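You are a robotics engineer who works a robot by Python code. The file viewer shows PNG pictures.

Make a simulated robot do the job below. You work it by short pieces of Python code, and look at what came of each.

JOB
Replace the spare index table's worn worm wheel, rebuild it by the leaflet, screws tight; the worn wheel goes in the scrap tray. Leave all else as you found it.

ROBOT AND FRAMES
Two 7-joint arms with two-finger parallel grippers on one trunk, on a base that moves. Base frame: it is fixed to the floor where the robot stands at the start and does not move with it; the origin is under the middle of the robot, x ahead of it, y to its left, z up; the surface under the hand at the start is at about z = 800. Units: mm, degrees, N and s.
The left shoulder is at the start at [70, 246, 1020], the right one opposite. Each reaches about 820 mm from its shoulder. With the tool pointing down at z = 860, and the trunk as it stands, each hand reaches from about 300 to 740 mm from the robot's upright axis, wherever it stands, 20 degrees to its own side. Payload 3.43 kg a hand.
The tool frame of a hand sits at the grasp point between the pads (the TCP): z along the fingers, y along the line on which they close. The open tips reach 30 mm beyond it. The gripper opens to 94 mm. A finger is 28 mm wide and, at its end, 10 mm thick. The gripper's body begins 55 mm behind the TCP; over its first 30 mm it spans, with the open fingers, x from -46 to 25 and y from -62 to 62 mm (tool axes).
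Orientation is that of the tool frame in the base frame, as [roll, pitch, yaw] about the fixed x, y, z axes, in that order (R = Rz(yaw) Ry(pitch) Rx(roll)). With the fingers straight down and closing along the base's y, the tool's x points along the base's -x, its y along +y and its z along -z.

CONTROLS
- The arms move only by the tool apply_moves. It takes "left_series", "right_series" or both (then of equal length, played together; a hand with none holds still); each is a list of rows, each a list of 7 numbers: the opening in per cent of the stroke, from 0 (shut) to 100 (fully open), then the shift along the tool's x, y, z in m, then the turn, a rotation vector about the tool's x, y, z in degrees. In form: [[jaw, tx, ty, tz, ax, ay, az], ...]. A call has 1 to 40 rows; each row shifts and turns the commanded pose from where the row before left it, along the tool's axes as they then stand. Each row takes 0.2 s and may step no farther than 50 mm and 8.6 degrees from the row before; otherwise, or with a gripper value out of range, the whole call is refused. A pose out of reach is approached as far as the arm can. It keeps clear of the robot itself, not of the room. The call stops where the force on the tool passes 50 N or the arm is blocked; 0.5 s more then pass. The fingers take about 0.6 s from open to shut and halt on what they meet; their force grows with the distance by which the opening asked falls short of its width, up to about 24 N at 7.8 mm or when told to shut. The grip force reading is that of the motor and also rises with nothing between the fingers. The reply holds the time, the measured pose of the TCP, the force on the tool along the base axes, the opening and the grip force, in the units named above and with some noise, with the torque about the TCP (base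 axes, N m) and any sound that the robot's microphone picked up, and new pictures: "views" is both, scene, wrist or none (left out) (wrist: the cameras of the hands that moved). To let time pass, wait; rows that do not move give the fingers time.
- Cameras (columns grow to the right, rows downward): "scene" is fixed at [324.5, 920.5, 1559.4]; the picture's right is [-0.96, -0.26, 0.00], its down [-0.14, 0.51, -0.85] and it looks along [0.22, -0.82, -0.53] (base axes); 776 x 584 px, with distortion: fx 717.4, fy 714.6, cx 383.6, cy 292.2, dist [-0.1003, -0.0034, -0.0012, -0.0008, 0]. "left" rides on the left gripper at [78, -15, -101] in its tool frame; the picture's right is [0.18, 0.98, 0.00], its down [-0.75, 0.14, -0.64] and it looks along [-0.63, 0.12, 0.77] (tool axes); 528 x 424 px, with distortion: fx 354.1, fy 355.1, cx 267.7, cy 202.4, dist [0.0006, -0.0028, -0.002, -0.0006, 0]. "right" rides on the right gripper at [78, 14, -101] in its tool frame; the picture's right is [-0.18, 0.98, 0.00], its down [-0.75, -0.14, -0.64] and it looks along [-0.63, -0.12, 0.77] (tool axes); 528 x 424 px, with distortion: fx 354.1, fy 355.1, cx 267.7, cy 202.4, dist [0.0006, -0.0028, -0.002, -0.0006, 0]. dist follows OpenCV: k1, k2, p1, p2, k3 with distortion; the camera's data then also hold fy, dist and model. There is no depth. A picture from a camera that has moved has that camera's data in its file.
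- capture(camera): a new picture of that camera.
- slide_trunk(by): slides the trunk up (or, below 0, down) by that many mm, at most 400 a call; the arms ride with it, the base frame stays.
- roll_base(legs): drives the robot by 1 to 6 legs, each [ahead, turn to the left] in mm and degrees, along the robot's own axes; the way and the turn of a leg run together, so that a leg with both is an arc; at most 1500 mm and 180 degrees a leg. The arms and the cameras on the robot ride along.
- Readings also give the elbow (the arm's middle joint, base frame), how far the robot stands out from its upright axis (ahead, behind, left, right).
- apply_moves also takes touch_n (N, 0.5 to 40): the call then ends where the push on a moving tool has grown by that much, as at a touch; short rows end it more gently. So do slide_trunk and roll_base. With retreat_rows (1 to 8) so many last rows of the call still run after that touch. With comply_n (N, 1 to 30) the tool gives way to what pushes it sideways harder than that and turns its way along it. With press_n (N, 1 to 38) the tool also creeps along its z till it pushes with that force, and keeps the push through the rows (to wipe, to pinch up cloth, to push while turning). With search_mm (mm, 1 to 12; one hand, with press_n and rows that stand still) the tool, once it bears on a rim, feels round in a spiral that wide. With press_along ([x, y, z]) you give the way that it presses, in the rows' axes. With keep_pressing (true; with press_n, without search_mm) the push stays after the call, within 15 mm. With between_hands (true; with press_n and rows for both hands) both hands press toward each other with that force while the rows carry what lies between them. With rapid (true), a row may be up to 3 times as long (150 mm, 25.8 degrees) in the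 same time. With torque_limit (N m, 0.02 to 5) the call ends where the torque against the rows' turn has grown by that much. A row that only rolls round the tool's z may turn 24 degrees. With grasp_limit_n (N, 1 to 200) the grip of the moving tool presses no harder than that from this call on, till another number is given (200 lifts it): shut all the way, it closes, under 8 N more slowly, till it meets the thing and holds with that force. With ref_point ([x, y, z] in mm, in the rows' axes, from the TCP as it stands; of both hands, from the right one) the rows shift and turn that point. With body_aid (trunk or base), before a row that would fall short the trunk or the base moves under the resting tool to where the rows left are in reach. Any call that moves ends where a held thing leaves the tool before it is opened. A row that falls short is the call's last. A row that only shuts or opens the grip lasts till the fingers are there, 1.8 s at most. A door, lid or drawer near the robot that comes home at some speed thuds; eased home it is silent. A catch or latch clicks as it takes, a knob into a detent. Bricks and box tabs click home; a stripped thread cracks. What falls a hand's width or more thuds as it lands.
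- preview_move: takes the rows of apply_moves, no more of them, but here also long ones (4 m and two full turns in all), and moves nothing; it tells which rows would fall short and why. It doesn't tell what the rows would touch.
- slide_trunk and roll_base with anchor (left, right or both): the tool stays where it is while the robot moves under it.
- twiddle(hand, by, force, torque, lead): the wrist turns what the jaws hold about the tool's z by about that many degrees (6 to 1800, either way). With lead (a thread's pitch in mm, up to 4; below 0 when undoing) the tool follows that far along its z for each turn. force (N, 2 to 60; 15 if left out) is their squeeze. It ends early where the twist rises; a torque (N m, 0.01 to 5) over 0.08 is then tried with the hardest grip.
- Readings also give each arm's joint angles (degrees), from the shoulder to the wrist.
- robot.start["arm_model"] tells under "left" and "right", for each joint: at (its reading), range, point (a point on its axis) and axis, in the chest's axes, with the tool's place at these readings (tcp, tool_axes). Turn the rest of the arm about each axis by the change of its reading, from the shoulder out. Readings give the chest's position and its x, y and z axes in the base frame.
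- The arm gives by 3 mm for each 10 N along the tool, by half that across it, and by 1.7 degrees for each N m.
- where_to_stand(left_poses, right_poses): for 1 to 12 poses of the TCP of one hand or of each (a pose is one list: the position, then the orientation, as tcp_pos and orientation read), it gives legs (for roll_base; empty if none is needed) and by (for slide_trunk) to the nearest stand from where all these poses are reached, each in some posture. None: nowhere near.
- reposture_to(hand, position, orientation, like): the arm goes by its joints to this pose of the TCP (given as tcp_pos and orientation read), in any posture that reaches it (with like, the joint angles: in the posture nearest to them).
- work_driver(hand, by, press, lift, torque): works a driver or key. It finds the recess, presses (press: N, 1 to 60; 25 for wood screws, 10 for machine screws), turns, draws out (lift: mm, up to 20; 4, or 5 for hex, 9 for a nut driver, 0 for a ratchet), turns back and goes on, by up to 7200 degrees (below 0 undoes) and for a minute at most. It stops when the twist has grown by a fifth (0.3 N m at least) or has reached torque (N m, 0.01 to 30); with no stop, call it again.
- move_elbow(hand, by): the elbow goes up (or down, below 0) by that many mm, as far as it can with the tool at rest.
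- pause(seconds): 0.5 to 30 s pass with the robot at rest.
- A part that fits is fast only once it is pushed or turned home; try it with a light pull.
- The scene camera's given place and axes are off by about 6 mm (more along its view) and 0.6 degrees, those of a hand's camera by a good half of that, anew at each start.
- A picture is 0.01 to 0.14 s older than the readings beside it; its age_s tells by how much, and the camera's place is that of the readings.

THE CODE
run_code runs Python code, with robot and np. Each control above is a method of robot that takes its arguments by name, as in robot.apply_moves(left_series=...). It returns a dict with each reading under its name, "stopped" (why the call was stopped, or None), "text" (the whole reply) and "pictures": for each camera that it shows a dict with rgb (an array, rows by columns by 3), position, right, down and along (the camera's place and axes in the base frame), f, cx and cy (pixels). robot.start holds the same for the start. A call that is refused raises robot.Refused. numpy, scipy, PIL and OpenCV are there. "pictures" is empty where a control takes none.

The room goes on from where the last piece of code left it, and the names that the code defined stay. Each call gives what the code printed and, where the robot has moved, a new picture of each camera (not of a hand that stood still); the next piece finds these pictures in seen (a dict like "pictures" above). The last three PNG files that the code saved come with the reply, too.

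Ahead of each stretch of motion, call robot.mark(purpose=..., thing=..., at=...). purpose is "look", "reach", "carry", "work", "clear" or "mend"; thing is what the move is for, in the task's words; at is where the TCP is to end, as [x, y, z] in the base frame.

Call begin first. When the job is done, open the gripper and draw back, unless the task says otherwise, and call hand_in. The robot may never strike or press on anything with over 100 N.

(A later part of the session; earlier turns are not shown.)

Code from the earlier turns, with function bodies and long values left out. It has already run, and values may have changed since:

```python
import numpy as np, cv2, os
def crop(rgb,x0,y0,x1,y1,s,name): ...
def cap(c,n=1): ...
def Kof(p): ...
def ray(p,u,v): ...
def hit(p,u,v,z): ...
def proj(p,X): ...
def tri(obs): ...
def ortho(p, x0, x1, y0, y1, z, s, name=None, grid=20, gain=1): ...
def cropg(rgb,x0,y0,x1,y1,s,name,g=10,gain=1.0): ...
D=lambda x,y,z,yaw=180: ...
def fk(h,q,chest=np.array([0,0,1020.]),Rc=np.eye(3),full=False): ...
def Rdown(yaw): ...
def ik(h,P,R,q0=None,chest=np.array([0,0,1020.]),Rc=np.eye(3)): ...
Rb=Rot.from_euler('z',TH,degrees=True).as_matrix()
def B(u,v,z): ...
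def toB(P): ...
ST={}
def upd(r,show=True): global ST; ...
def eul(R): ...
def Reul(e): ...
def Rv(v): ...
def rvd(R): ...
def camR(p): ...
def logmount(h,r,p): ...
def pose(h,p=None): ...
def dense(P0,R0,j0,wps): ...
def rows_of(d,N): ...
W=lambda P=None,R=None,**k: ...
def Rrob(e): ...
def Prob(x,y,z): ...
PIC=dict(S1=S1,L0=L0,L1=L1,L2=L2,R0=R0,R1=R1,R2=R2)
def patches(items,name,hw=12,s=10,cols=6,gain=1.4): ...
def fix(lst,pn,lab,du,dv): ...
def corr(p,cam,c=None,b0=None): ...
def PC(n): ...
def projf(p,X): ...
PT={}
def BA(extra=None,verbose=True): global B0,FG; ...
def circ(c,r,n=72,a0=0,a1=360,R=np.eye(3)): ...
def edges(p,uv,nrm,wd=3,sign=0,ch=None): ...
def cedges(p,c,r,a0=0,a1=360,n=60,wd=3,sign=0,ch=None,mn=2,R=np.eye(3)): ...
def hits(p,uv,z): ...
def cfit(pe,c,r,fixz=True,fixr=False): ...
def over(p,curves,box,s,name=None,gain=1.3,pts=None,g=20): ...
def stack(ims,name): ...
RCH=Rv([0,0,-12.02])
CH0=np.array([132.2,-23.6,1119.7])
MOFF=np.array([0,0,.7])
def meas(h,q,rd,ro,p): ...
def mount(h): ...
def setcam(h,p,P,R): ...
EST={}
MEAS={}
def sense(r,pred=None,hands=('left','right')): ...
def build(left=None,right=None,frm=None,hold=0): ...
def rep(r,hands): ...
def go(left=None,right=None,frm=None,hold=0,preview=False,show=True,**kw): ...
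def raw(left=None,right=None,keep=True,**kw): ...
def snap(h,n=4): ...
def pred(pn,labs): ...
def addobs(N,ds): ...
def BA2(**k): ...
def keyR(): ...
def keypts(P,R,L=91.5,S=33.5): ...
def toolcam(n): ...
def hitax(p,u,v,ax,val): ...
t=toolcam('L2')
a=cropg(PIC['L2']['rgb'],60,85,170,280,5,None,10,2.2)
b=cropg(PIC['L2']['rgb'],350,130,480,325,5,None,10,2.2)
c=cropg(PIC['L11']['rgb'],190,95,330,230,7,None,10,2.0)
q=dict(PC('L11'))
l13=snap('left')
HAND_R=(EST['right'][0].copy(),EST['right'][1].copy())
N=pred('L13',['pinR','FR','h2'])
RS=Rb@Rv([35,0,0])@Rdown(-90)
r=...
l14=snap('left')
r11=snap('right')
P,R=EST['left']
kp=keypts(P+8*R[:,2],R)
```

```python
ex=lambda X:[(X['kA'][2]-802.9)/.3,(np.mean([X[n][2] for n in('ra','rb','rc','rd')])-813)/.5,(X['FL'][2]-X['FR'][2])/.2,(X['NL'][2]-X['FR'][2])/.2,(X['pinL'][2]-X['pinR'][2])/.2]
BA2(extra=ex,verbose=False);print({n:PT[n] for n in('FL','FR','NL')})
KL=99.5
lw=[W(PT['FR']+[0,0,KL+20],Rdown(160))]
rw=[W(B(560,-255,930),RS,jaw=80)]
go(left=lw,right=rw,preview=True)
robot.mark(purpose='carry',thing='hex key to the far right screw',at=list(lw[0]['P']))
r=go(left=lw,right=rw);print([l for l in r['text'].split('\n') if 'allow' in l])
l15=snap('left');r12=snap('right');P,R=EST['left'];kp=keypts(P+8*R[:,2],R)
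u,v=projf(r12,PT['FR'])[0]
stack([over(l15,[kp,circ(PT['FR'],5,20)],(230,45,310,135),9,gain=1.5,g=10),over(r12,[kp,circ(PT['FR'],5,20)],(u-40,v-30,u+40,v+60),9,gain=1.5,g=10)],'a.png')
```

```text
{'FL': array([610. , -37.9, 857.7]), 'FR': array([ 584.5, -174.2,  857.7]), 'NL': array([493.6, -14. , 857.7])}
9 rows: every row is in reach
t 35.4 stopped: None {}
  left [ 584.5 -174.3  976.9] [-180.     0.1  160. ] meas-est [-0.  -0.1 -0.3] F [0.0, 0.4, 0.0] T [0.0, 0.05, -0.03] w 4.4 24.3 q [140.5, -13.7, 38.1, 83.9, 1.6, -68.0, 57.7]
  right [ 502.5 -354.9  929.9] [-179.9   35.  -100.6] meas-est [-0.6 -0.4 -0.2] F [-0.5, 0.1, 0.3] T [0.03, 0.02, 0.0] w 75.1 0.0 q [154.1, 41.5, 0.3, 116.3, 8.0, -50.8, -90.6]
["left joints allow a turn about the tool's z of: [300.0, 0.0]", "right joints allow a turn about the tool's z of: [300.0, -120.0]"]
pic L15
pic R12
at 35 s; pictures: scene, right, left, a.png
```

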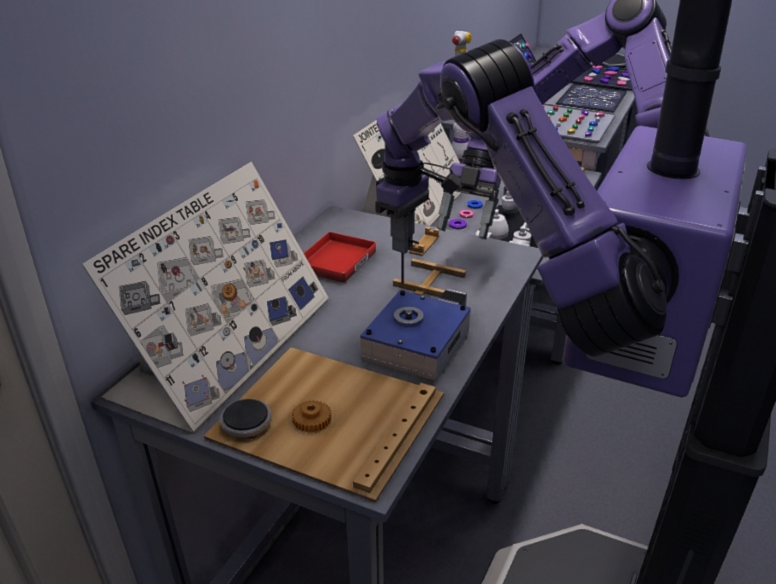

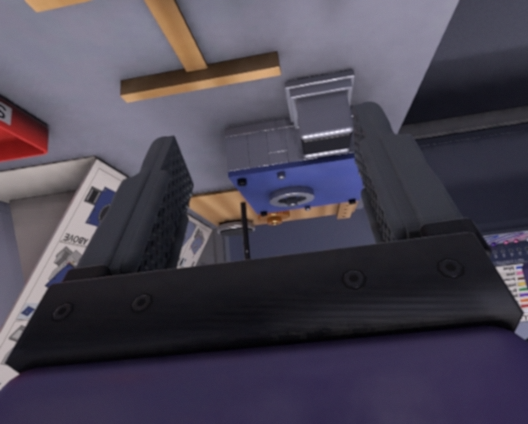

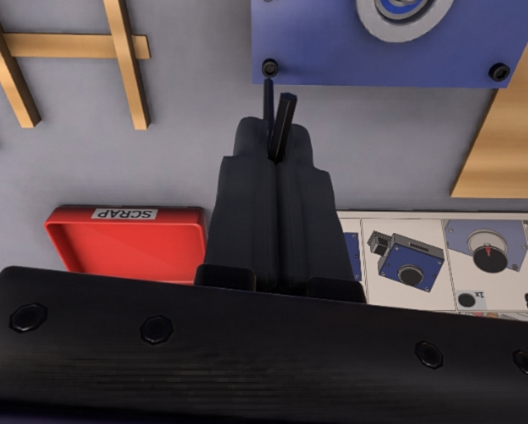

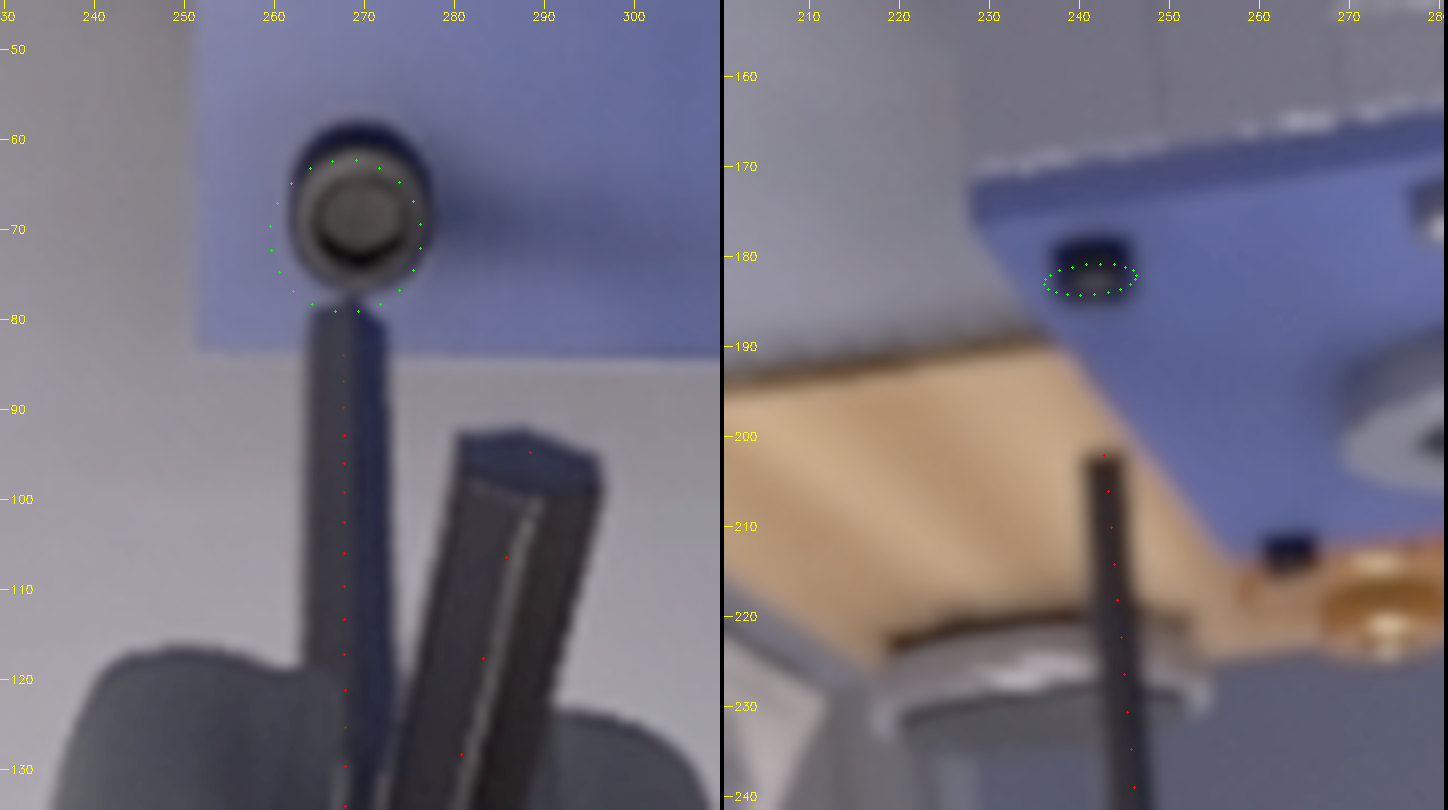

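```python
for a in (-20,-60,-100):
    n=int(abs(a)/10);print(a,robot.preview_move(left_series=[[0,0,0,0,0,0,-10]]*n)['text'])
print(robot.preview_move(left_series=[[0,0,0,0,0,0,20]]*10)['text'])
P,R=EST['left'];X=hit(l15,269.7,69.3,857.5);print(X,R.T@(X-P),hit(l15,499,73,857.5))
t=toolcam('L15');print(hitax(t,268,82.7,2,99.5))
print(ST['left_elbow'])
```

```text
-20 every row is in reach
-60 every row is in reach
-100 every row is in reach
every row is in reach
[ 583.8 -173.   857.5] [  1.2   1.  119.4] [609.3 -37.9 857.5]
[ 0.8  0.  99.5]
[421.0, 78.3, 1321.8]
at 35 s; pictures: scene
```

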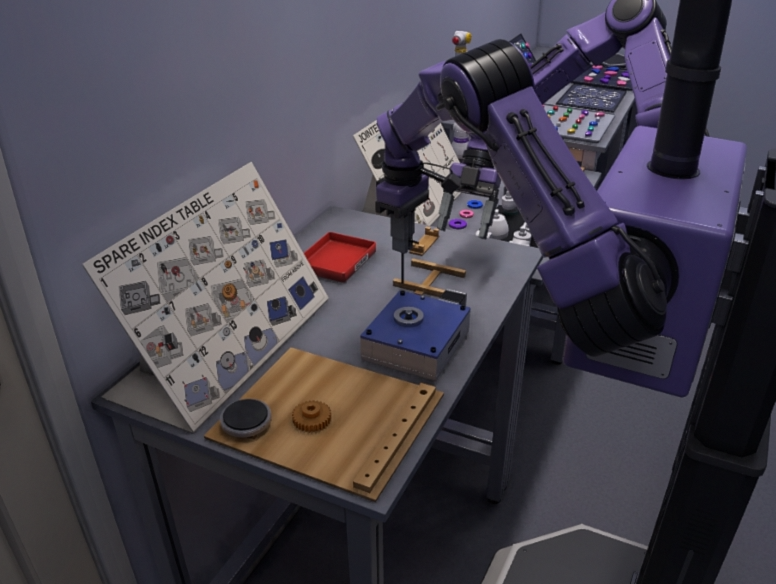

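```python
TIP=np.array([.8,0,99.5])
X=np.array([583.9,-173.1,857.5]);R=Rdown(160)
robot.mark(purpose='work',thing='far right screw: loosen with the hex key',at=list(X-R@TIP))
r=go(left=[W(X+[0,0,5]-R@TIP,R,v=60)],views='none')
l16=snap('left');r13=snap('right');s6=snap('scene',6)
r=robot.work_driver(hand='left',by=-120,press=10,lift=5,torque=0.7);print(r['text']);sense(r)
l17=snap('left');r14=snap('right');s7=snap('scene',6)
u,v=projf(r12,PT['FR'])[0]
stack([over(l16,[],(230,45,310,135),5,gain=1.5,g=10),over(l17,[],(230,45,310,135),5,gain=1.5,g=10),over(r13,[],(u-40,v-30,u+40,v+60),5,gain=1.5,g=10),over(r14,[],(u-40,v-30,u+40,v+60),5,gain=1.5,g=10)],'a.png')
```

```text
t 36.2 stopped: None {}
  left [ 584.9 -173.5  961.9] [-179.9    0.   160. ] meas-est [ 0.3 -0.1 -0.1] F [-0.4, -0.2, 0.3] T [0.01, 0.04, 0.01] w 4.4 23.8 q [138.6, -13.5, 38.2, 84.3, -0.9, -66.1, 58.2]
pic L16
pic R13
pic S6
time_s: 63.2
left_tcp_pos: [583.9, -172.9, 955.7]
left_orientation: [-179.7, 1.6, 107.0]
left_ft_force: [0.7, -0.4, -0.7]
left_torque: [-0.03, 0.01, 0.02]
left_grip_width: 4.4
left_grip_force: 24.0
left_joint angles: [134.1, -7.5, 43.8, 86.2, -12.2, -65.8, 11.7]
left_elbow: [453.8, 99.0, 1305.9]
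right_tcp_pos: [502.6, -355.0, 930.4]
right_orientation: [-179.9, 35.0, -100.5]
right_ft_force: [0.7, 0.3, -0.2]
right_torque: [-0.03, 0.04, -0.02]
right_grip_width: 75.1
right_grip_force: 0.2
right_joint angles: [154.0, 41.4, 0.4, 116.2, 8.0, -50.8, -90.5]
right_elbow: [225.9, -493.1, 1303.7]
trunk travel left (down, up): [-701.0, 139.0]
robot x, y, heading: [130.8, -24.7, -11.8]
stands out: [528.0, 272.0, 309.0, 514.0]
chest position: [132.4, -22.8, 1120.7]
chest axes: [[0.9781, -0.2083, -0.0001], [0.2083, 0.9781, 0.0003], [0.0, -0.0004, 1.0]]
turned: -119.0
pic L17
pic R14
pic S7
at 63 s; pictures: scene, left, a.png
```

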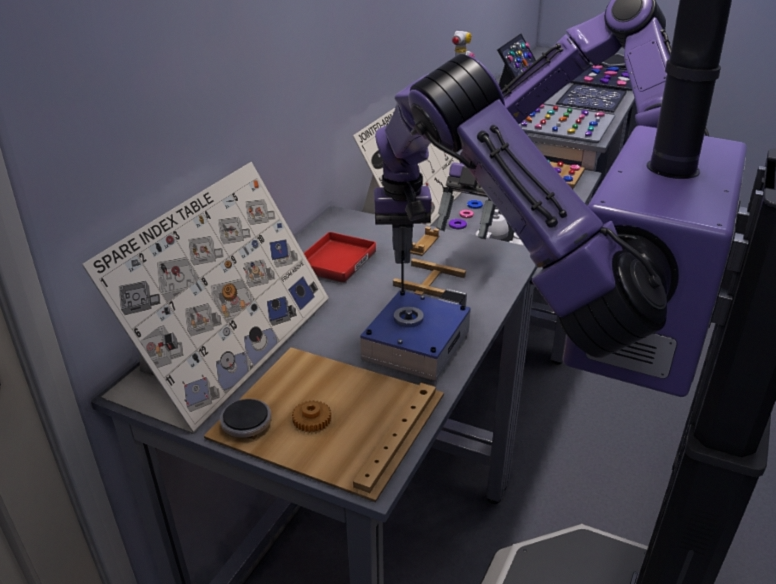

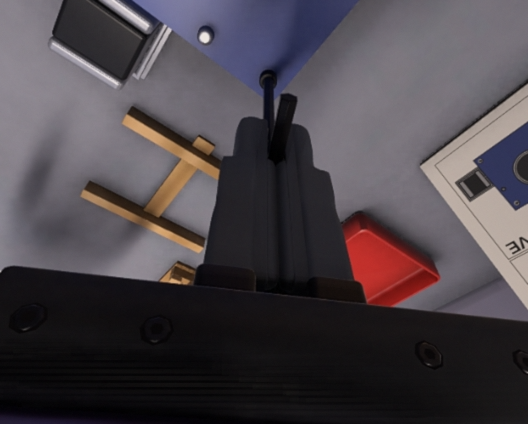

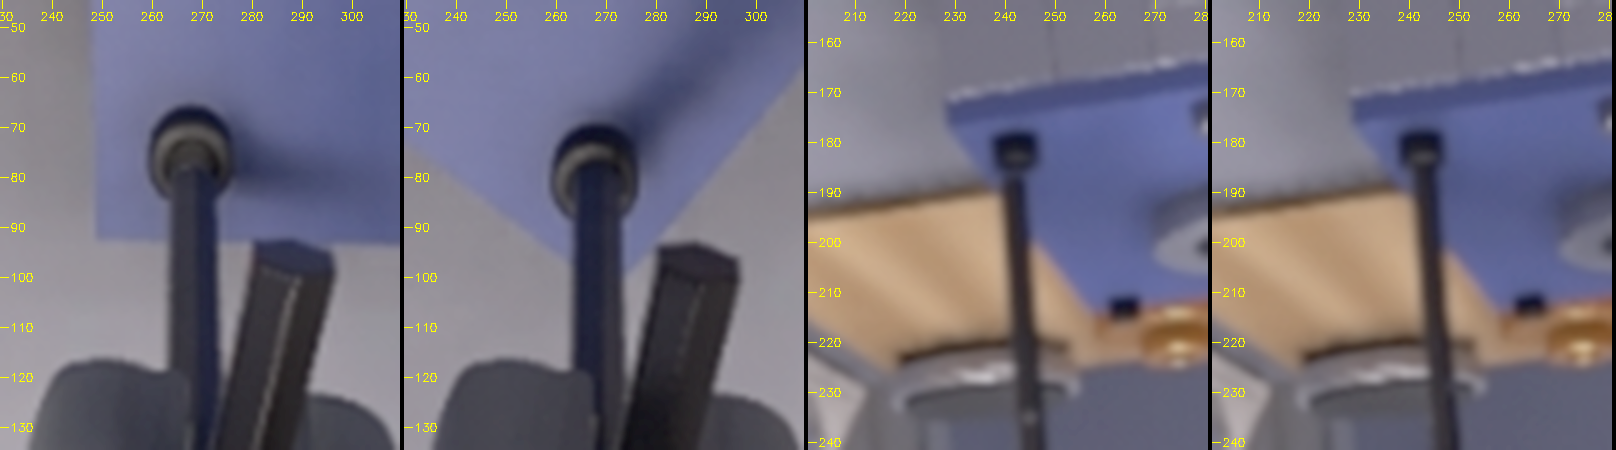

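```python
def meas(h,q,rd,ro,p):
    dz=140-ST.get('trunk travel left (down, up)',[0,140])[1];dz=dz if abs(dz)>1.5 else 0
    P,R=fk(h,q,CH0+[0,0,dz],RCH);Pc,Rcm=pose(h,p);Pc=Pc+MOFF
    Pm=.6*P+.2*np.array(rd)+.2*Pc;Rm=Rv(.3*rvd(Rcm@R.T)+(.3*rvd(Reul(ro)@R.T) if ro is not None else 0))@R
    u,s,vt=np.linalg.svd(Rm);return Pm,u@vt,(np.array(rd)-P)*.5+(Pc-P)*.5
sense(ST);P,R=EST['left'];print(P,eul(R),P+R@TIP)
PIC['L17']=setcam('left',PIC['L17'],P,R);l17=PC('L17')
r14=snap('right',16)
stack([over(l16,[],(252,60,284,100),14,gain=1.9,g=10),over(l17,[],(252,60,284,100),14,gain=1.9,g=10),over(r13,[],(230,170,256,200),14,gain=1.9,g=10),over(r14,[],(230,170,256,200),14,gain=1.9,g=10)],'a.png')
print(hit(l17,267.7,81,857.5),hit(l16,267.8,77,857.5),tri([(l17,267.7,81),(l16,267.8,77),(l15,269.7,69.3),(r13,242,183)]))
```

```text
[ 583.9 -172.4  955.7] [-179.7    1.6  107. ] [ 583.9 -174.5  856.2]
pic R15
[ 583.2 -173.2  857.5] [ 582.9 -173.2  857.5] (array([ 583.4, -173.2,  857.8]), [array([0.5, 0.3]), array([0.3, 1. ]), array([-0.4, -0.5]), array([ 0.5, -0.2])])
at 63 s; pictures: a.png
```

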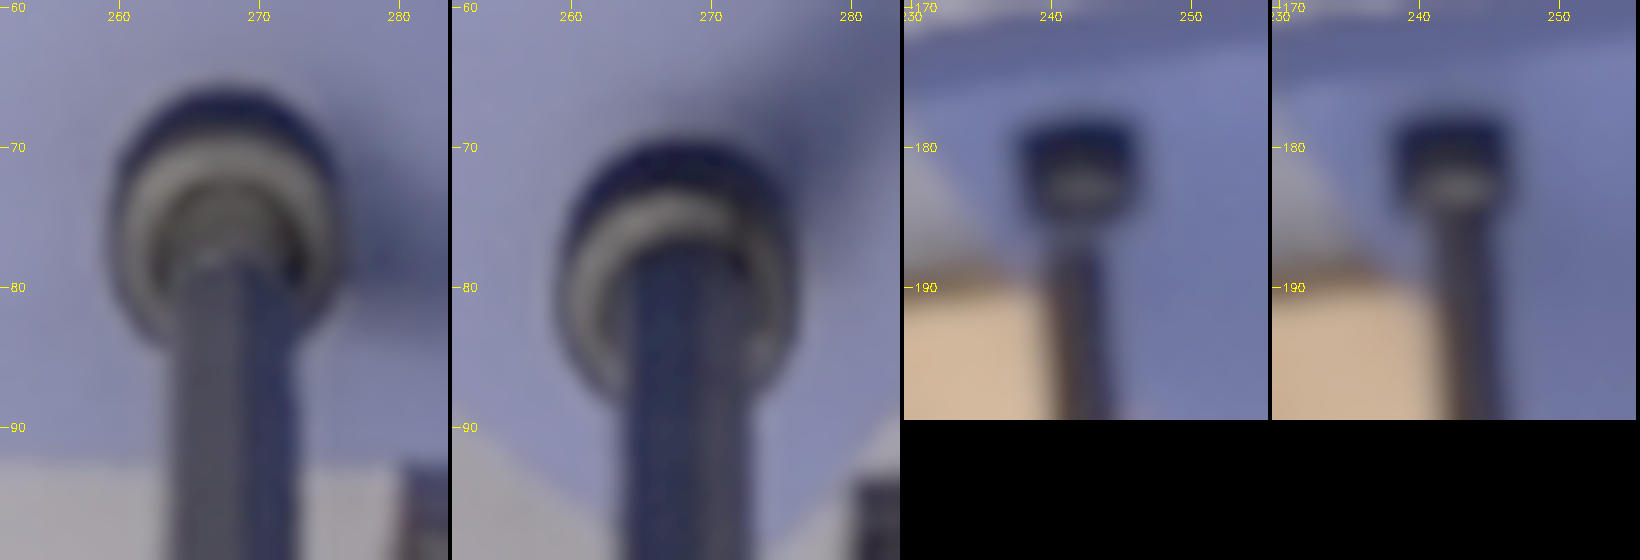

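```python
def shift(a,b,box):
    x0,y0,x1,y1=box;A=a['f32'][y0:y1,x0:x1].mean(2);Bm=b['f32'][y0:y1,x0:x1].mean(2)
    w=np.eye(2,3,dtype=np.float32);cc,w=cv2.findTransformECC(A,Bm,w,cv2.MOTION_TRANSLATION);return np.round(w[:,2],2).tolist(),round(cc,3)
def moved(a,b): print('housing shift px',[shift(a,b,bx) for bx in((358,322,380,345),(422,340,445,362),(452,285,475,315))])
moved(s6,s7)
P,R=EST['left'];TIP=np.array([1.5,0,99.5])
Rt=Rdown(137);dv=rvd(R.T@Rt)
robot.mark(purpose='work',thing='far right screw: loosen with the hex key',at=list(P))
r=raw(left=[[0,0,0,0,0,0,0]]*3+[[0,0,0,0,*(dv/4)]]*4+[[0,0,0,0,0,0,0]]*2,ref_point=list(TIP),press_n=6,torque_limit=0.4);print(r['text'])
l18=snap('left');r16=snap('right')
stack([over(l18,[],(252,60,300,110),12,gain=1.9,g=10),over(r16,[],(230,170,256,200),14,gain=1.9,g=10)],'a.png')
```

```text
housing shift px [([0.10000000149011612, -0.03999999910593033], 0.991), ([0.019999999552965164, 0.009999999776482582], 0.994), ([0.09000000357627869, 0.029999999329447746], 0.997)]
t 65.5 stopped: None {}
  left [ 585.5 -174.8  955. ] [-179.8   -0.1  137.3] meas-est [0. 0. 0.] F [-0.9, 0.6, 4.8] T [0.06, 0.03, 0.0] w 4.4 23.9 q [137.7, -13.9, 37.9, 83.9, -1.2, -65.6, 35.4]
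time_s: 65.5
left_tcp_pos: [585.4, -175.5, 956.1]
left_orientation: [-179.8, -0.2, 137.3]
left_ft_force: [-0.9, 0.6, 4.8]
left_mean force: [-0.27, 0.23, 5.63]
left_torque: [0.06, 0.03, 0.0]
left_grip_width: 4.4
left_grip_force: 23.9
left_joint angles: [137.7, -13.9, 37.9, 83.9, -1.2, -65.6, 35.4]
left_elbow: [431.2, 75.7, 1312.2]
right_tcp_pos: [502.3, -354.7, 930.3]
right_orientation: [-179.9, 35.0, -100.4]
right_ft_force: [-0.3, 1.0, -0.5]
right_mean force: [-0.31, 0.07, 0.23]
right_torque: [0.02, 0.01, 0.02]
right_grip_width: 75.1
right_grip_force: 0.0
right_joint angles: [153.9, 41.4, 0.4, 116.2, 8.0, -50.8, -90.6]
right_elbow: [230.1, -491.5, 1302.2]
left joints allow a turn about the tool's z of: [280.0, 0.0]
trunk travel left (down, up): [-701.0, 139.0]
robot x, y, heading: [130.8, -24.7, -11.8]
stands out: [533.0, 272.0, 312.0, 513.0]
chest position: [132.0, -22.4, 1120.7]
chest axes: [[0.9781, -0.2082, 0.0004], [0.2082, 0.9781, 0.0001], [-0.0004, 0.0, 1.0]]
pic L18
pic R16
at 66 s; pictures: scene, left, a.png
```

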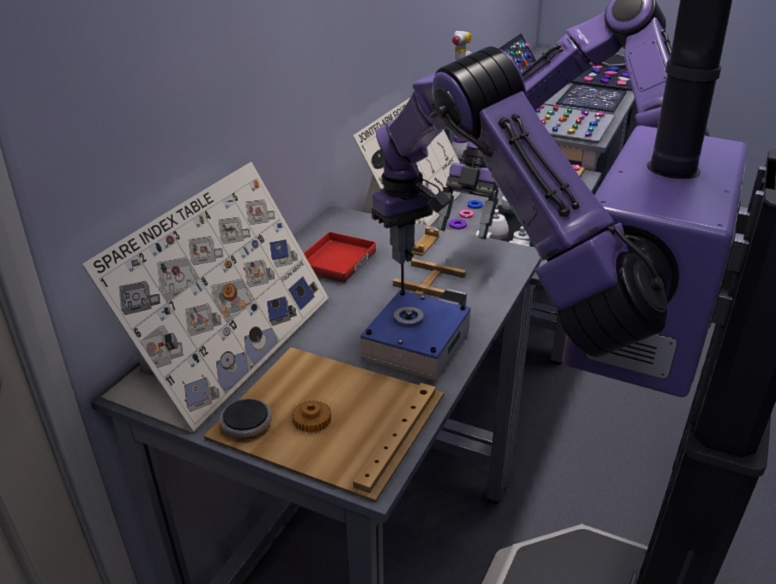

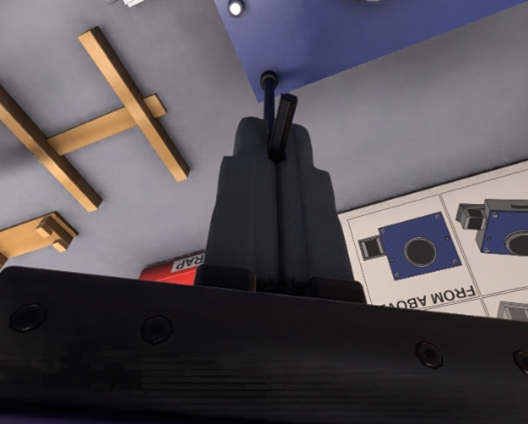

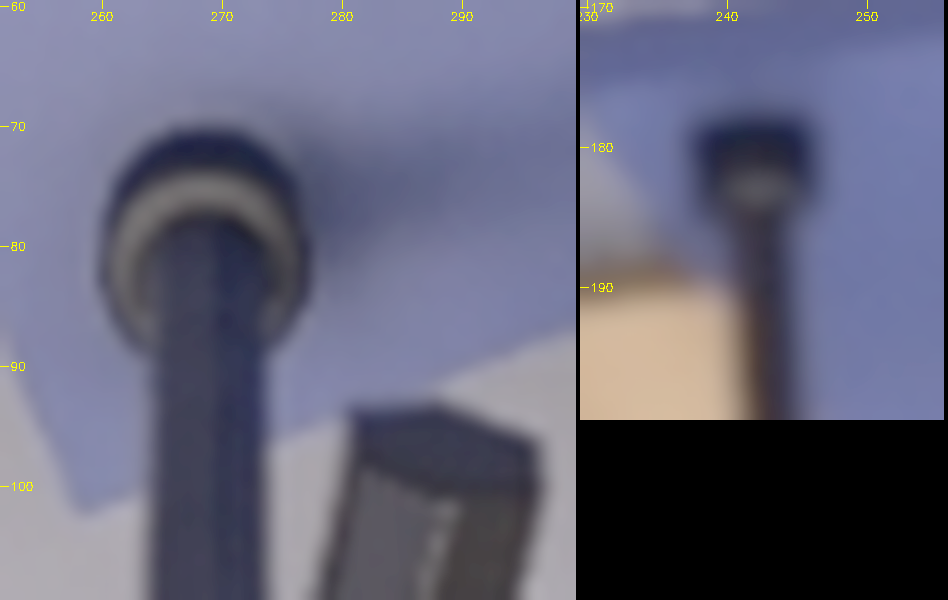

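```python
P,R=EST['left'];SC={'FR':np.array([583.6,-173.2,857.7]),'FL':np.array([609.2,-37.5,857.7]),'NL':np.array([493.0,-13.6,857.7])};SC['NR']=SC['FR']+SC['NL']-SC['FL']
robot.mark(purpose='carry',thing='hex key to the far left screw',at=list(SC['FL']+[0,0,KL+16]))
R2_=Rdown(140)
r=go(left=[W(P+[0,0,26],b=12,v=120),W(SC['FL']+[0,0,24]-R2_@TIP,R2_,b=8),W(SC['FL']+[0,0,17]-R2_@TIP,R2_,v=80)],views='none')
l19=snap('left',8);r17=snap('right')
def head(p,X,s=22,h=7,gain=2.0):
    a=ortho(p,X[0]-h,X[0]+h,X[1]-h,X[1]+h,X[2],s,None,0);a=np.ascontiguousarray(np.clip(255*(a/255.)**(1/gain),0,255).astype(np.uint8));cv2.drawMarker(a,(h*s,h*s),(255,0,0),cv2.MARKER_CROSS,12,1);return a
stack([head(l15,SC['FR']),head(l19,SC['FR']),head(l15,SC['FL']),head(l19,SC['FL']),head(PC('L0'),SC['NL'])],'a.png')
over(l19,[circ(SC['FL'],4.7,20),keypts(EST['left'][0]+8*EST['left'][1][:,2],EST['left'][1])],(240,50,305,110),12,'b.png',gain=1.9,g=10);print(projf(l19,SC['FR']))
```

```text
t 67.4 stopped: None {}
  left [610.3 -38.4 973.2] [179.9  -0.  139.9] meas-est [-0.1  0.  -0.7] F [-0.3, -0.1, 0.3] T [0.03, 0.02, 0.03] w 4.4 24.1 q [147.8, 3.1, 28.9, 103.6, -6.8, -59.6, 26.4]
pic L19
pic R17
[[ 71.7 139.5]]
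at 67 s; pictures: scene, left, a.png, b.png
```

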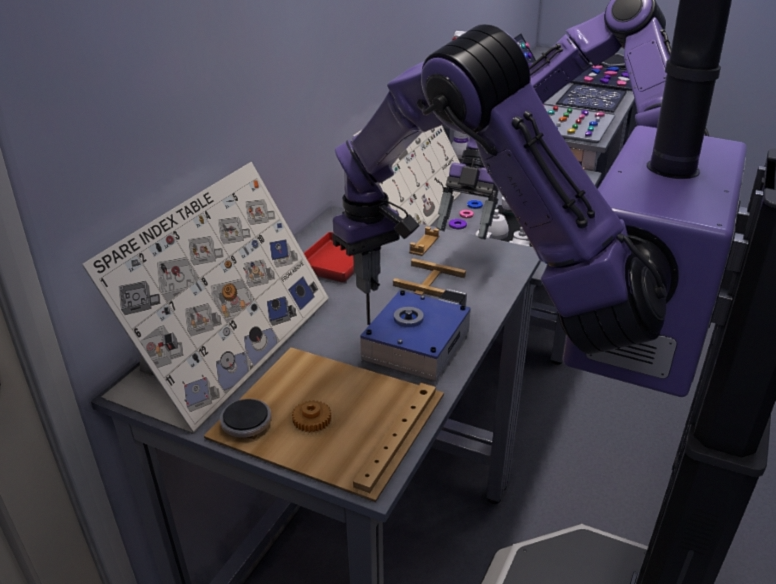

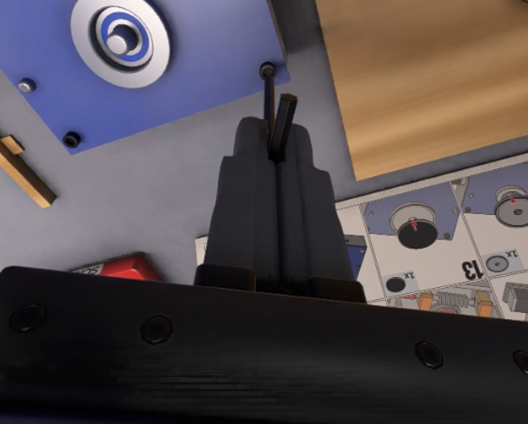

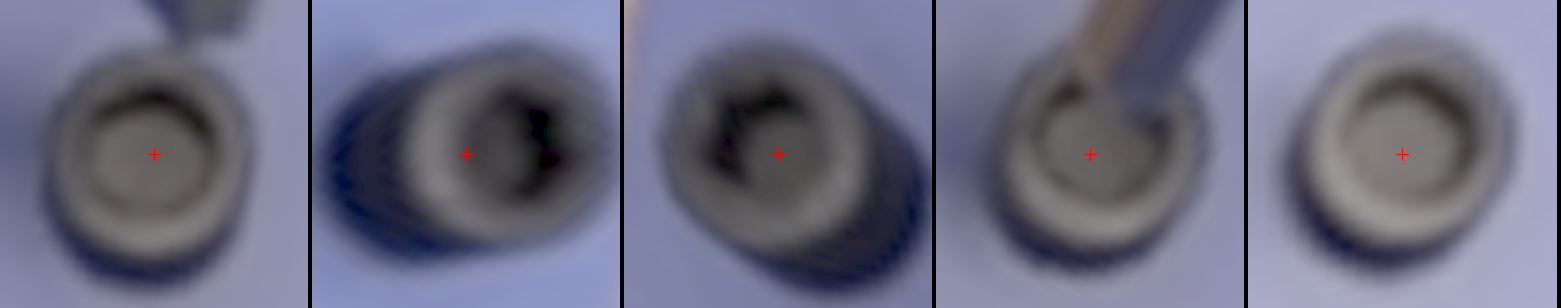

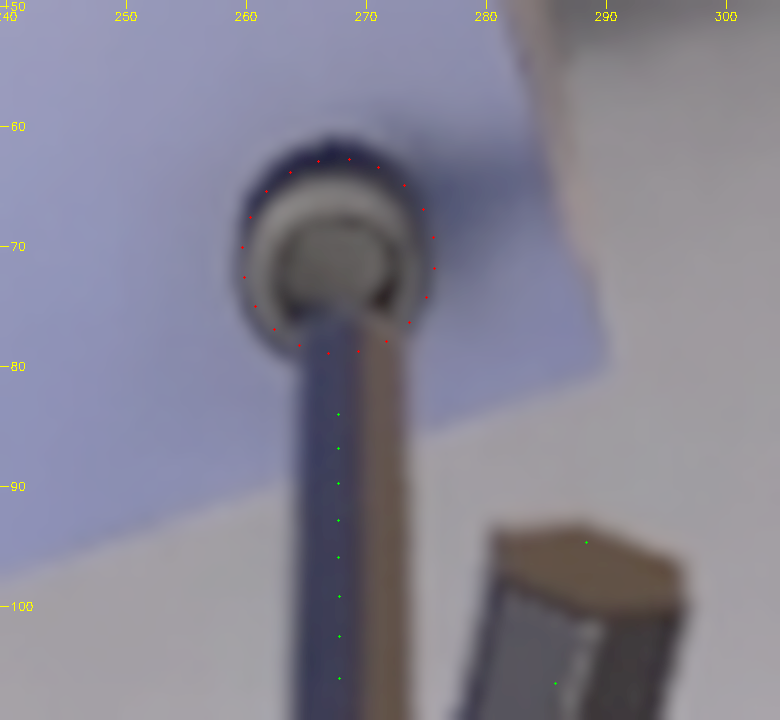

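```python
t=toolcam('L19');TIP=hitax(t,268.9,80.0,2,99.3);X=hit(l19,267.3,71.6,857.7);print(TIP,X)
SC['FL']=X.copy();R=Rdown(140)
robot.mark(purpose='work',thing='far left screw: loosen with the hex key',at=list(X-R@TIP))
r=go(left=[W(X+[0,0,1.5]-R@TIP,R,v=60)],views='none')
l20=snap('left')
r=raw(left=[[0,0,0,0,0,0,0]]*3+[[0,0,0,0,0,0,-6]]*13,ref_point=list(TIP),press_n=6,torque_limit=0.2);print(r['left_mean force'] if 'left_mean force' in r else '')
l21=snap('left')
stack([over(l20,[],(252,60,300,110),12,gain=1.9,g=10),over(l21,[],(252,60,300,110),12,gain=1.9,g=10)],'a.png')
```

```text
[ 2.4  0.2 99.3] [609.4 -37.9 857.7]
t 68.3 stopped: None {}
  left [610.7 -39.5 958.1] [180.    0.2 139.9] meas-est [-0.4  0.1 -0.4] F [0.4, 1.0, 1.5] T [0.08, 0.03, 0.0] w 4.4 24.2 q [145.9, 3.3, 29.0, 104.0, -9.3, -57.1, 26.9]
pic L20
t 72.1 stopped: None {}
  left [610.4 -37.5 954.9] [-179.7    0.3 -141.8] meas-est [0. 0. 0.] F [-1.0, 1.0, 7.4] T [0.09, 0.06, 0.0] w 4.4 24.3 q [153.0, -13.9, 17.2, 104.3, 19.4, -53.1, 82.2]

pic L21
at 72 s; pictures: scene, left, a.png
```

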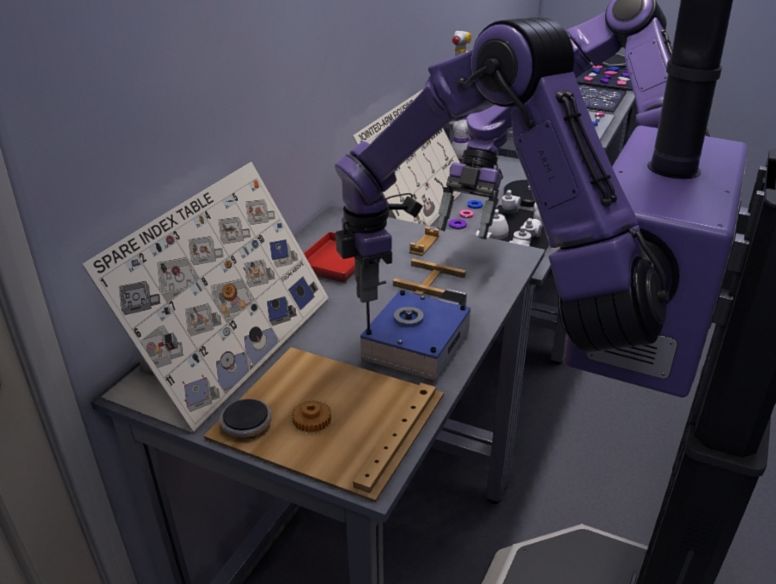

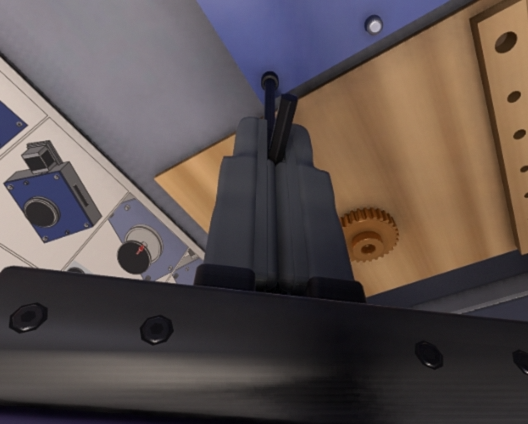

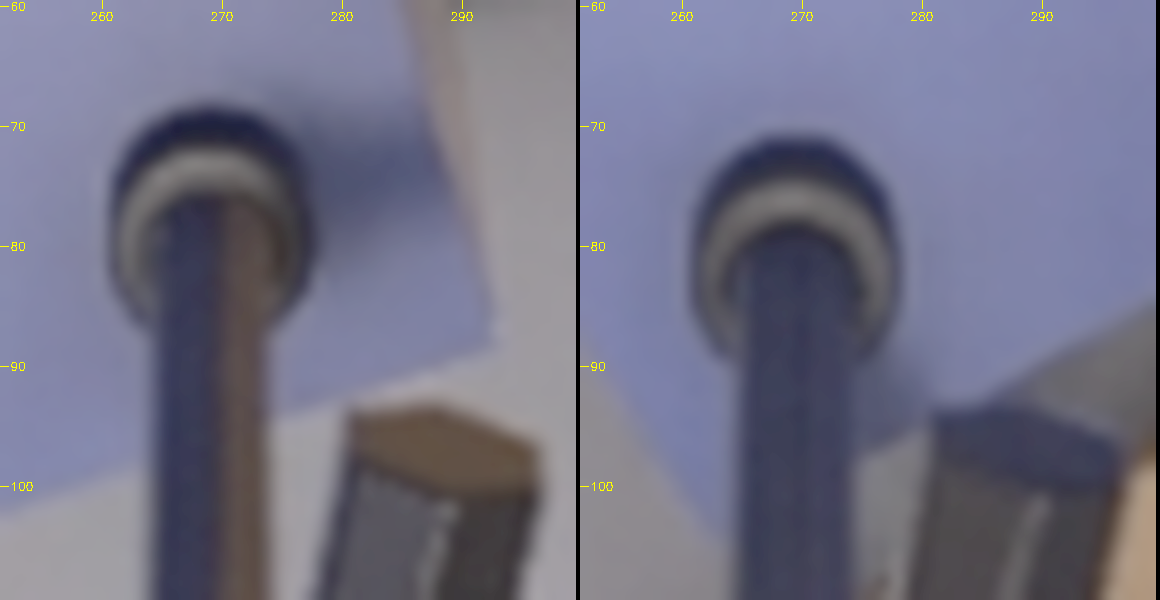

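```python
r=raw(left=[[0,0,0,0,0,0,0]]*2+[[0,0,0,0,0,0,-6]]*7,ref_point=[2.0,.3,99.3],press_n=10,torque_limit=0.12)
l22=snap('left');r18=snap('right',8);u,v=projf(r18,SC['FL'])[0]
stack([over(l22,[],(252,60,300,110),12,gain=1.9,g=10),over(r18,[],(u-15,v-15,u+15,v+20),16,gain=1.9,g=10)],'a.png')
```

```text
t 74.5 stopped: None {}
  left [609.6 -35.8 954.2] [-179.3   -0.2  -99.7] meas-est [0. 0. 0.] F [0.4, 0.7, 11.9] T [0.08, 0.08, -0.02] w 4.4 24.5 q [154.3, -17.5, 14.9, 104.9, 26.1, -53.0, 119.0]
pic L22
pic R18
at 75 s; pictures: scene, left, a.png
```

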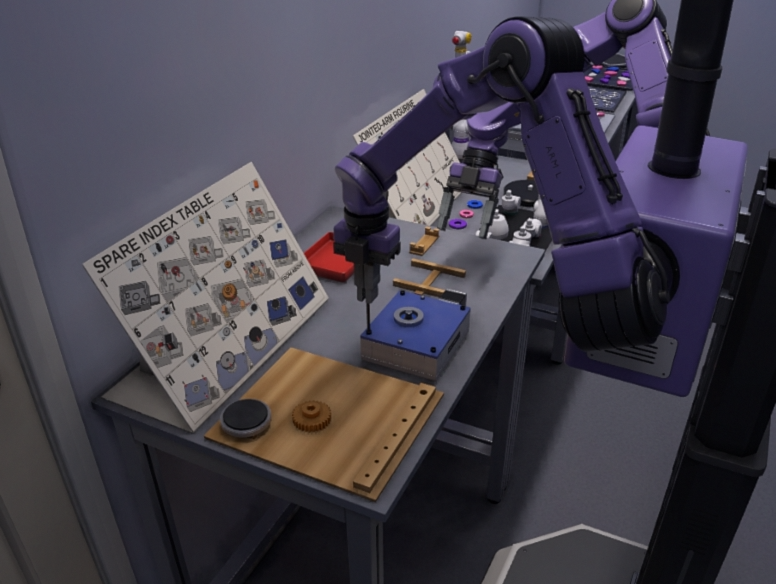

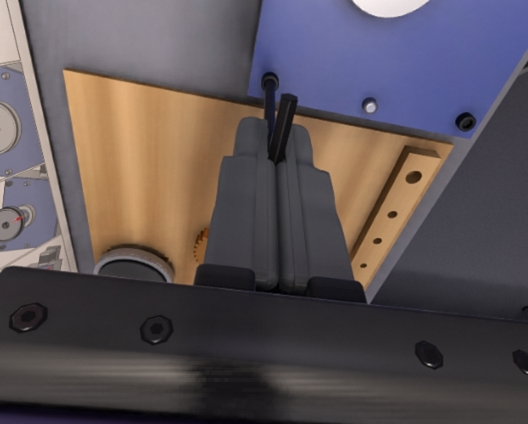

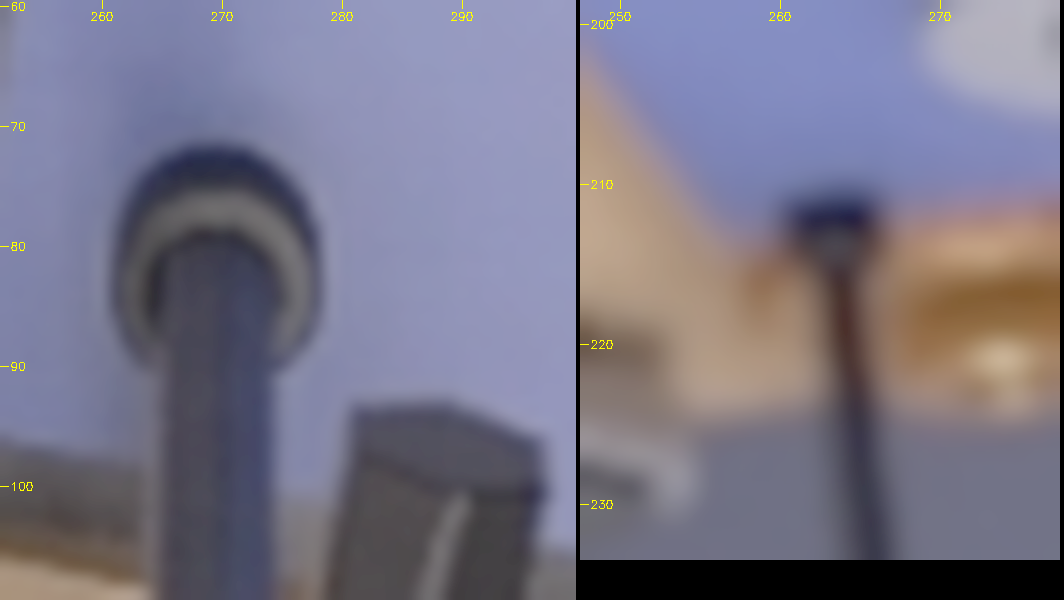

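```python
def tonext(n,yaw,lab):
    P,R=EST['left'];R2_=Rdown(yaw)
    robot.mark(purpose='carry',thing='hex key to the %s screw'%lab,at=list(SC[n]+[0,0,KL+18]))
    r=go(left=[W(P+[0,0,28],b=12,v=120),W(SC[n]+[0,0,26]-R2_@TIP,R2_,b=8),W(SC[n]+[0,0,19]-R2_@TIP,R2_,v=80)],views='none')
    l=snap('left',8);P,R=EST['left']
    over(l,[circ(SC[n],4.7,20),[P+R@TIP]],(240,50,305,110),12,'b.png',gain=1.9,g=10);print('screw px',projf(l,SC[n]),'tip px',projf(l,P+R@TIP));return l
l23=tonext('NL',140,'near left')
```

```text
t 78.8 stopped: None {}
  left [494.7 -14.1 973.8] [-179.9   -0.3  139.9] meas-est [0. 0. 0.] F [0.3, -0.1, -0.3] T [0.05, 0.01, 0.02] w 4.4 24.3 q [155.4, 15.8, 39.5, 128.1, -22.5, -56.3, 47.6]
pic L23
screw px [[267.  71.]] tip px [[268.9  80. ]]
at 79 s; pictures: scene, left, b.png
```

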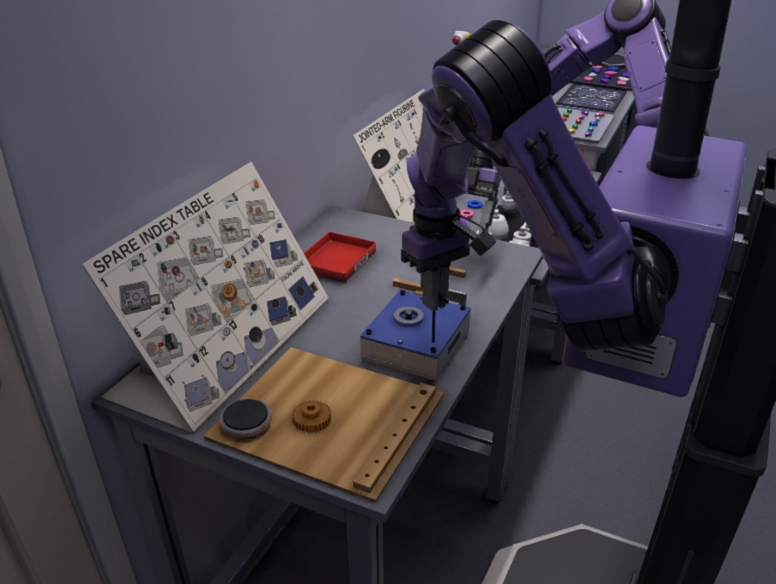

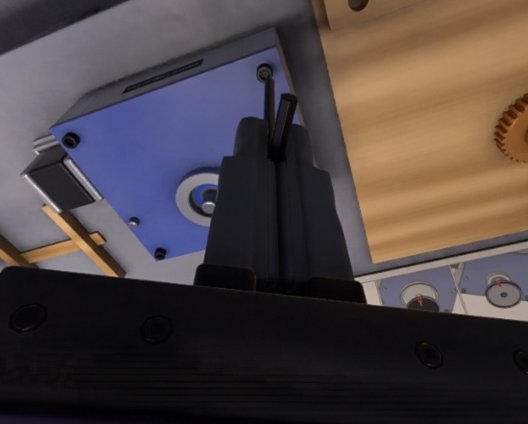

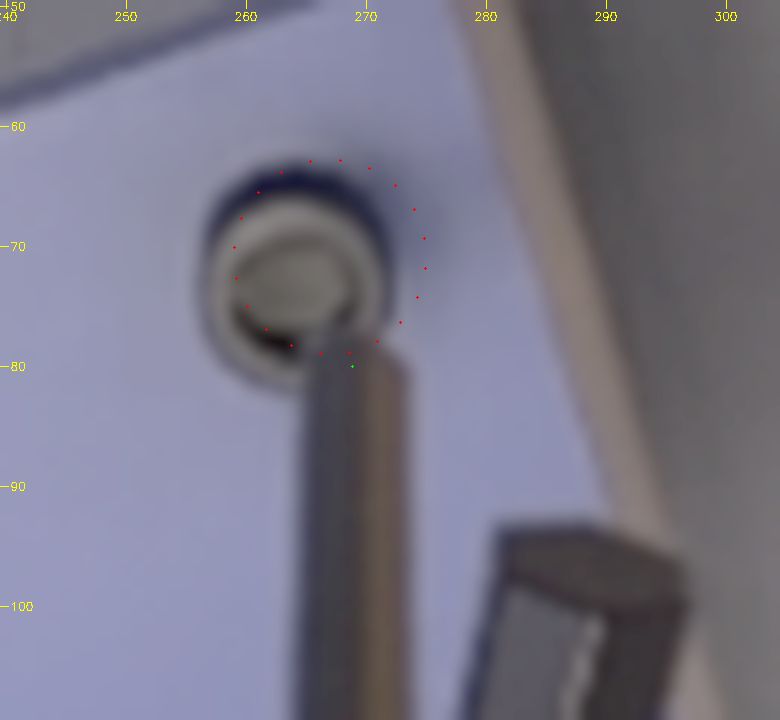

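```python
s8=snap('scene',8)
print([shift(s6,s8,bx) for bx in((358,322,380,345),(390,332,410,350),(452,290,475,315),(392,305,425,328))])
print(MEAS['left'],ST['chest position'],ST['robot x, y, heading'],ST['left_tcp_pos'],ST['left_orientation'])
print(hit(l23,264.2,74,857.7),SC['NL']);print(hit(l23,70,141.5,857.7),SC['NR']);print(hit(l23,159.5,255,857.7),SC['FR']);print(hit(l23,133,222,857.5),PT['pinR'])
print(hit(PC('L22'),466,122.5,857.7),hit(PC('L22'),370,105.5,857.5),PT['pinL'])
N=[('L23','NL',264.2,74),('L23','NR',70,141.5),('L23','FR',159.5,255),('L23','pinR',133,222),('L22','NL',466,122.5),('L22','pinL',370,105.5)];patches(N,'a.png')
```

```text
pic S8
[([-0.28999999165534973, 0.23000000417232513], 0.883), ([-0.25, 0.009999999776482582], 0.932), ([0.07000000029802322, 0.019999999552965164], 0.997), ([-0.03999999910593033, -0.14000000059604645], 0.947)]
(array([494.7, -14.1, 973.8]), array([[-0.8,  0.6, -0. ],
       [ 0.6,  0.8,  0. ],
       [ 0. , -0. , -1. ]]), array([ 0.6, -0.6, -0.6])) [132.5, -24.8, 1121.1] [130.8, -24.7, -11.8] [494.9, -14.1, 972.7] [-179.9, -0.4, 139.9]
[493.7 -15.9 857.7] [493.  -13.6 857.7]
[ 468.  -151.7  857.7] [ 467.4 -149.3  857.7]
[ 584.5 -174.6  857.7] [ 583.6 -173.2  857.7]
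[ 543.8 -167.1  857.5] [ 545.1 -168.6  857.4]
[494.8 -16.3 857.7] [552.7 -25.9 857.5] [552.2 -24.  857.4]
at 79 s; pictures: a.png
```

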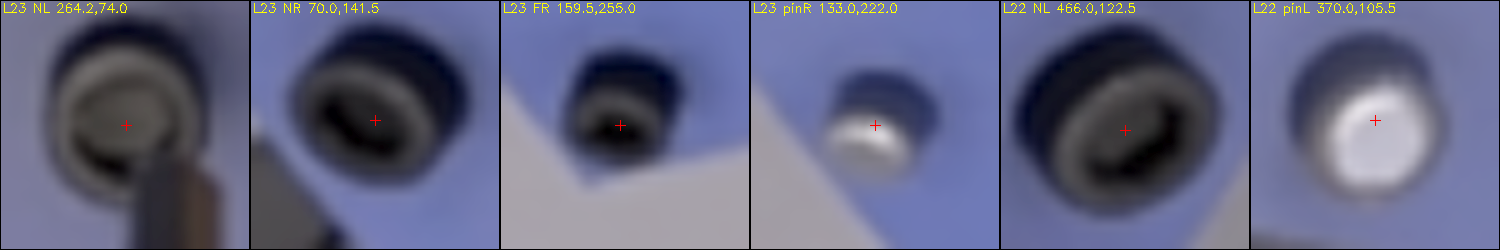

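```python
t=toolcam('L23');TIP=hitax(t,269.0,81.4,2,99.3);SC['NL']=hit(l23,264.3,73.9,857.7);SC['NR']=hit(l23,69.5,141.7,857.7);print(TIP)
def seton(n,lab,verb='loosen'):
    X=SC[n];R=Rdown(eul(EST['left'][1])[2])
    robot.mark(purpose='work',thing='%s screw: %s with the hex key'%(lab,verb),at=list(X-R@TIP))
    return go(left=[W(X+[0,0,2]-R@TIP,R,v=60)],views='none')
seton('NL','near left')
l24=snap('left')
r=raw(left=[[0,0,0,0,0,0,0]]*3+[[0,0,0,0,0,0,-6]]*18,ref_point=list(TIP),press_n=8,torque_limit=0.09)
l25=snap('left')
stack([over(l24,[],(252,60,300,110),12,gain=1.9,g=10),over(l25,[],(252,60,300,110),12,gain=1.9,g=10)],'a.png')
```

```text
[ 1.6  0.4 99.3]
t 79.5 stopped: None {}
  left [494.9 -17.1 959.3] [-180.    -0.2  139.9] meas-est [0.2 0.1 0.2] F [0.6, 0.0, 0.0] T [0.02, -0.04, 0.02] w 4.4 24.0 q [153.6, 13.9, 38.9, 127.9, -24.3, -53.3, 47.6]
pic L24
t 84.6 stopped: None {}
  left [494.1 -14.2 955.7] [-179.9   -0.3 -112.4] meas-est [0. 0. 0.] F [-0.7, -0.5, 7.6] T [-0.02, 0.06, 0.0] w 4.4 24.4 q [169.4, -10.4, 27.9, 128.8, 18.4, -43.0, 114.4]
pic L25
at 85 s; pictures: scene, left, a.png
```

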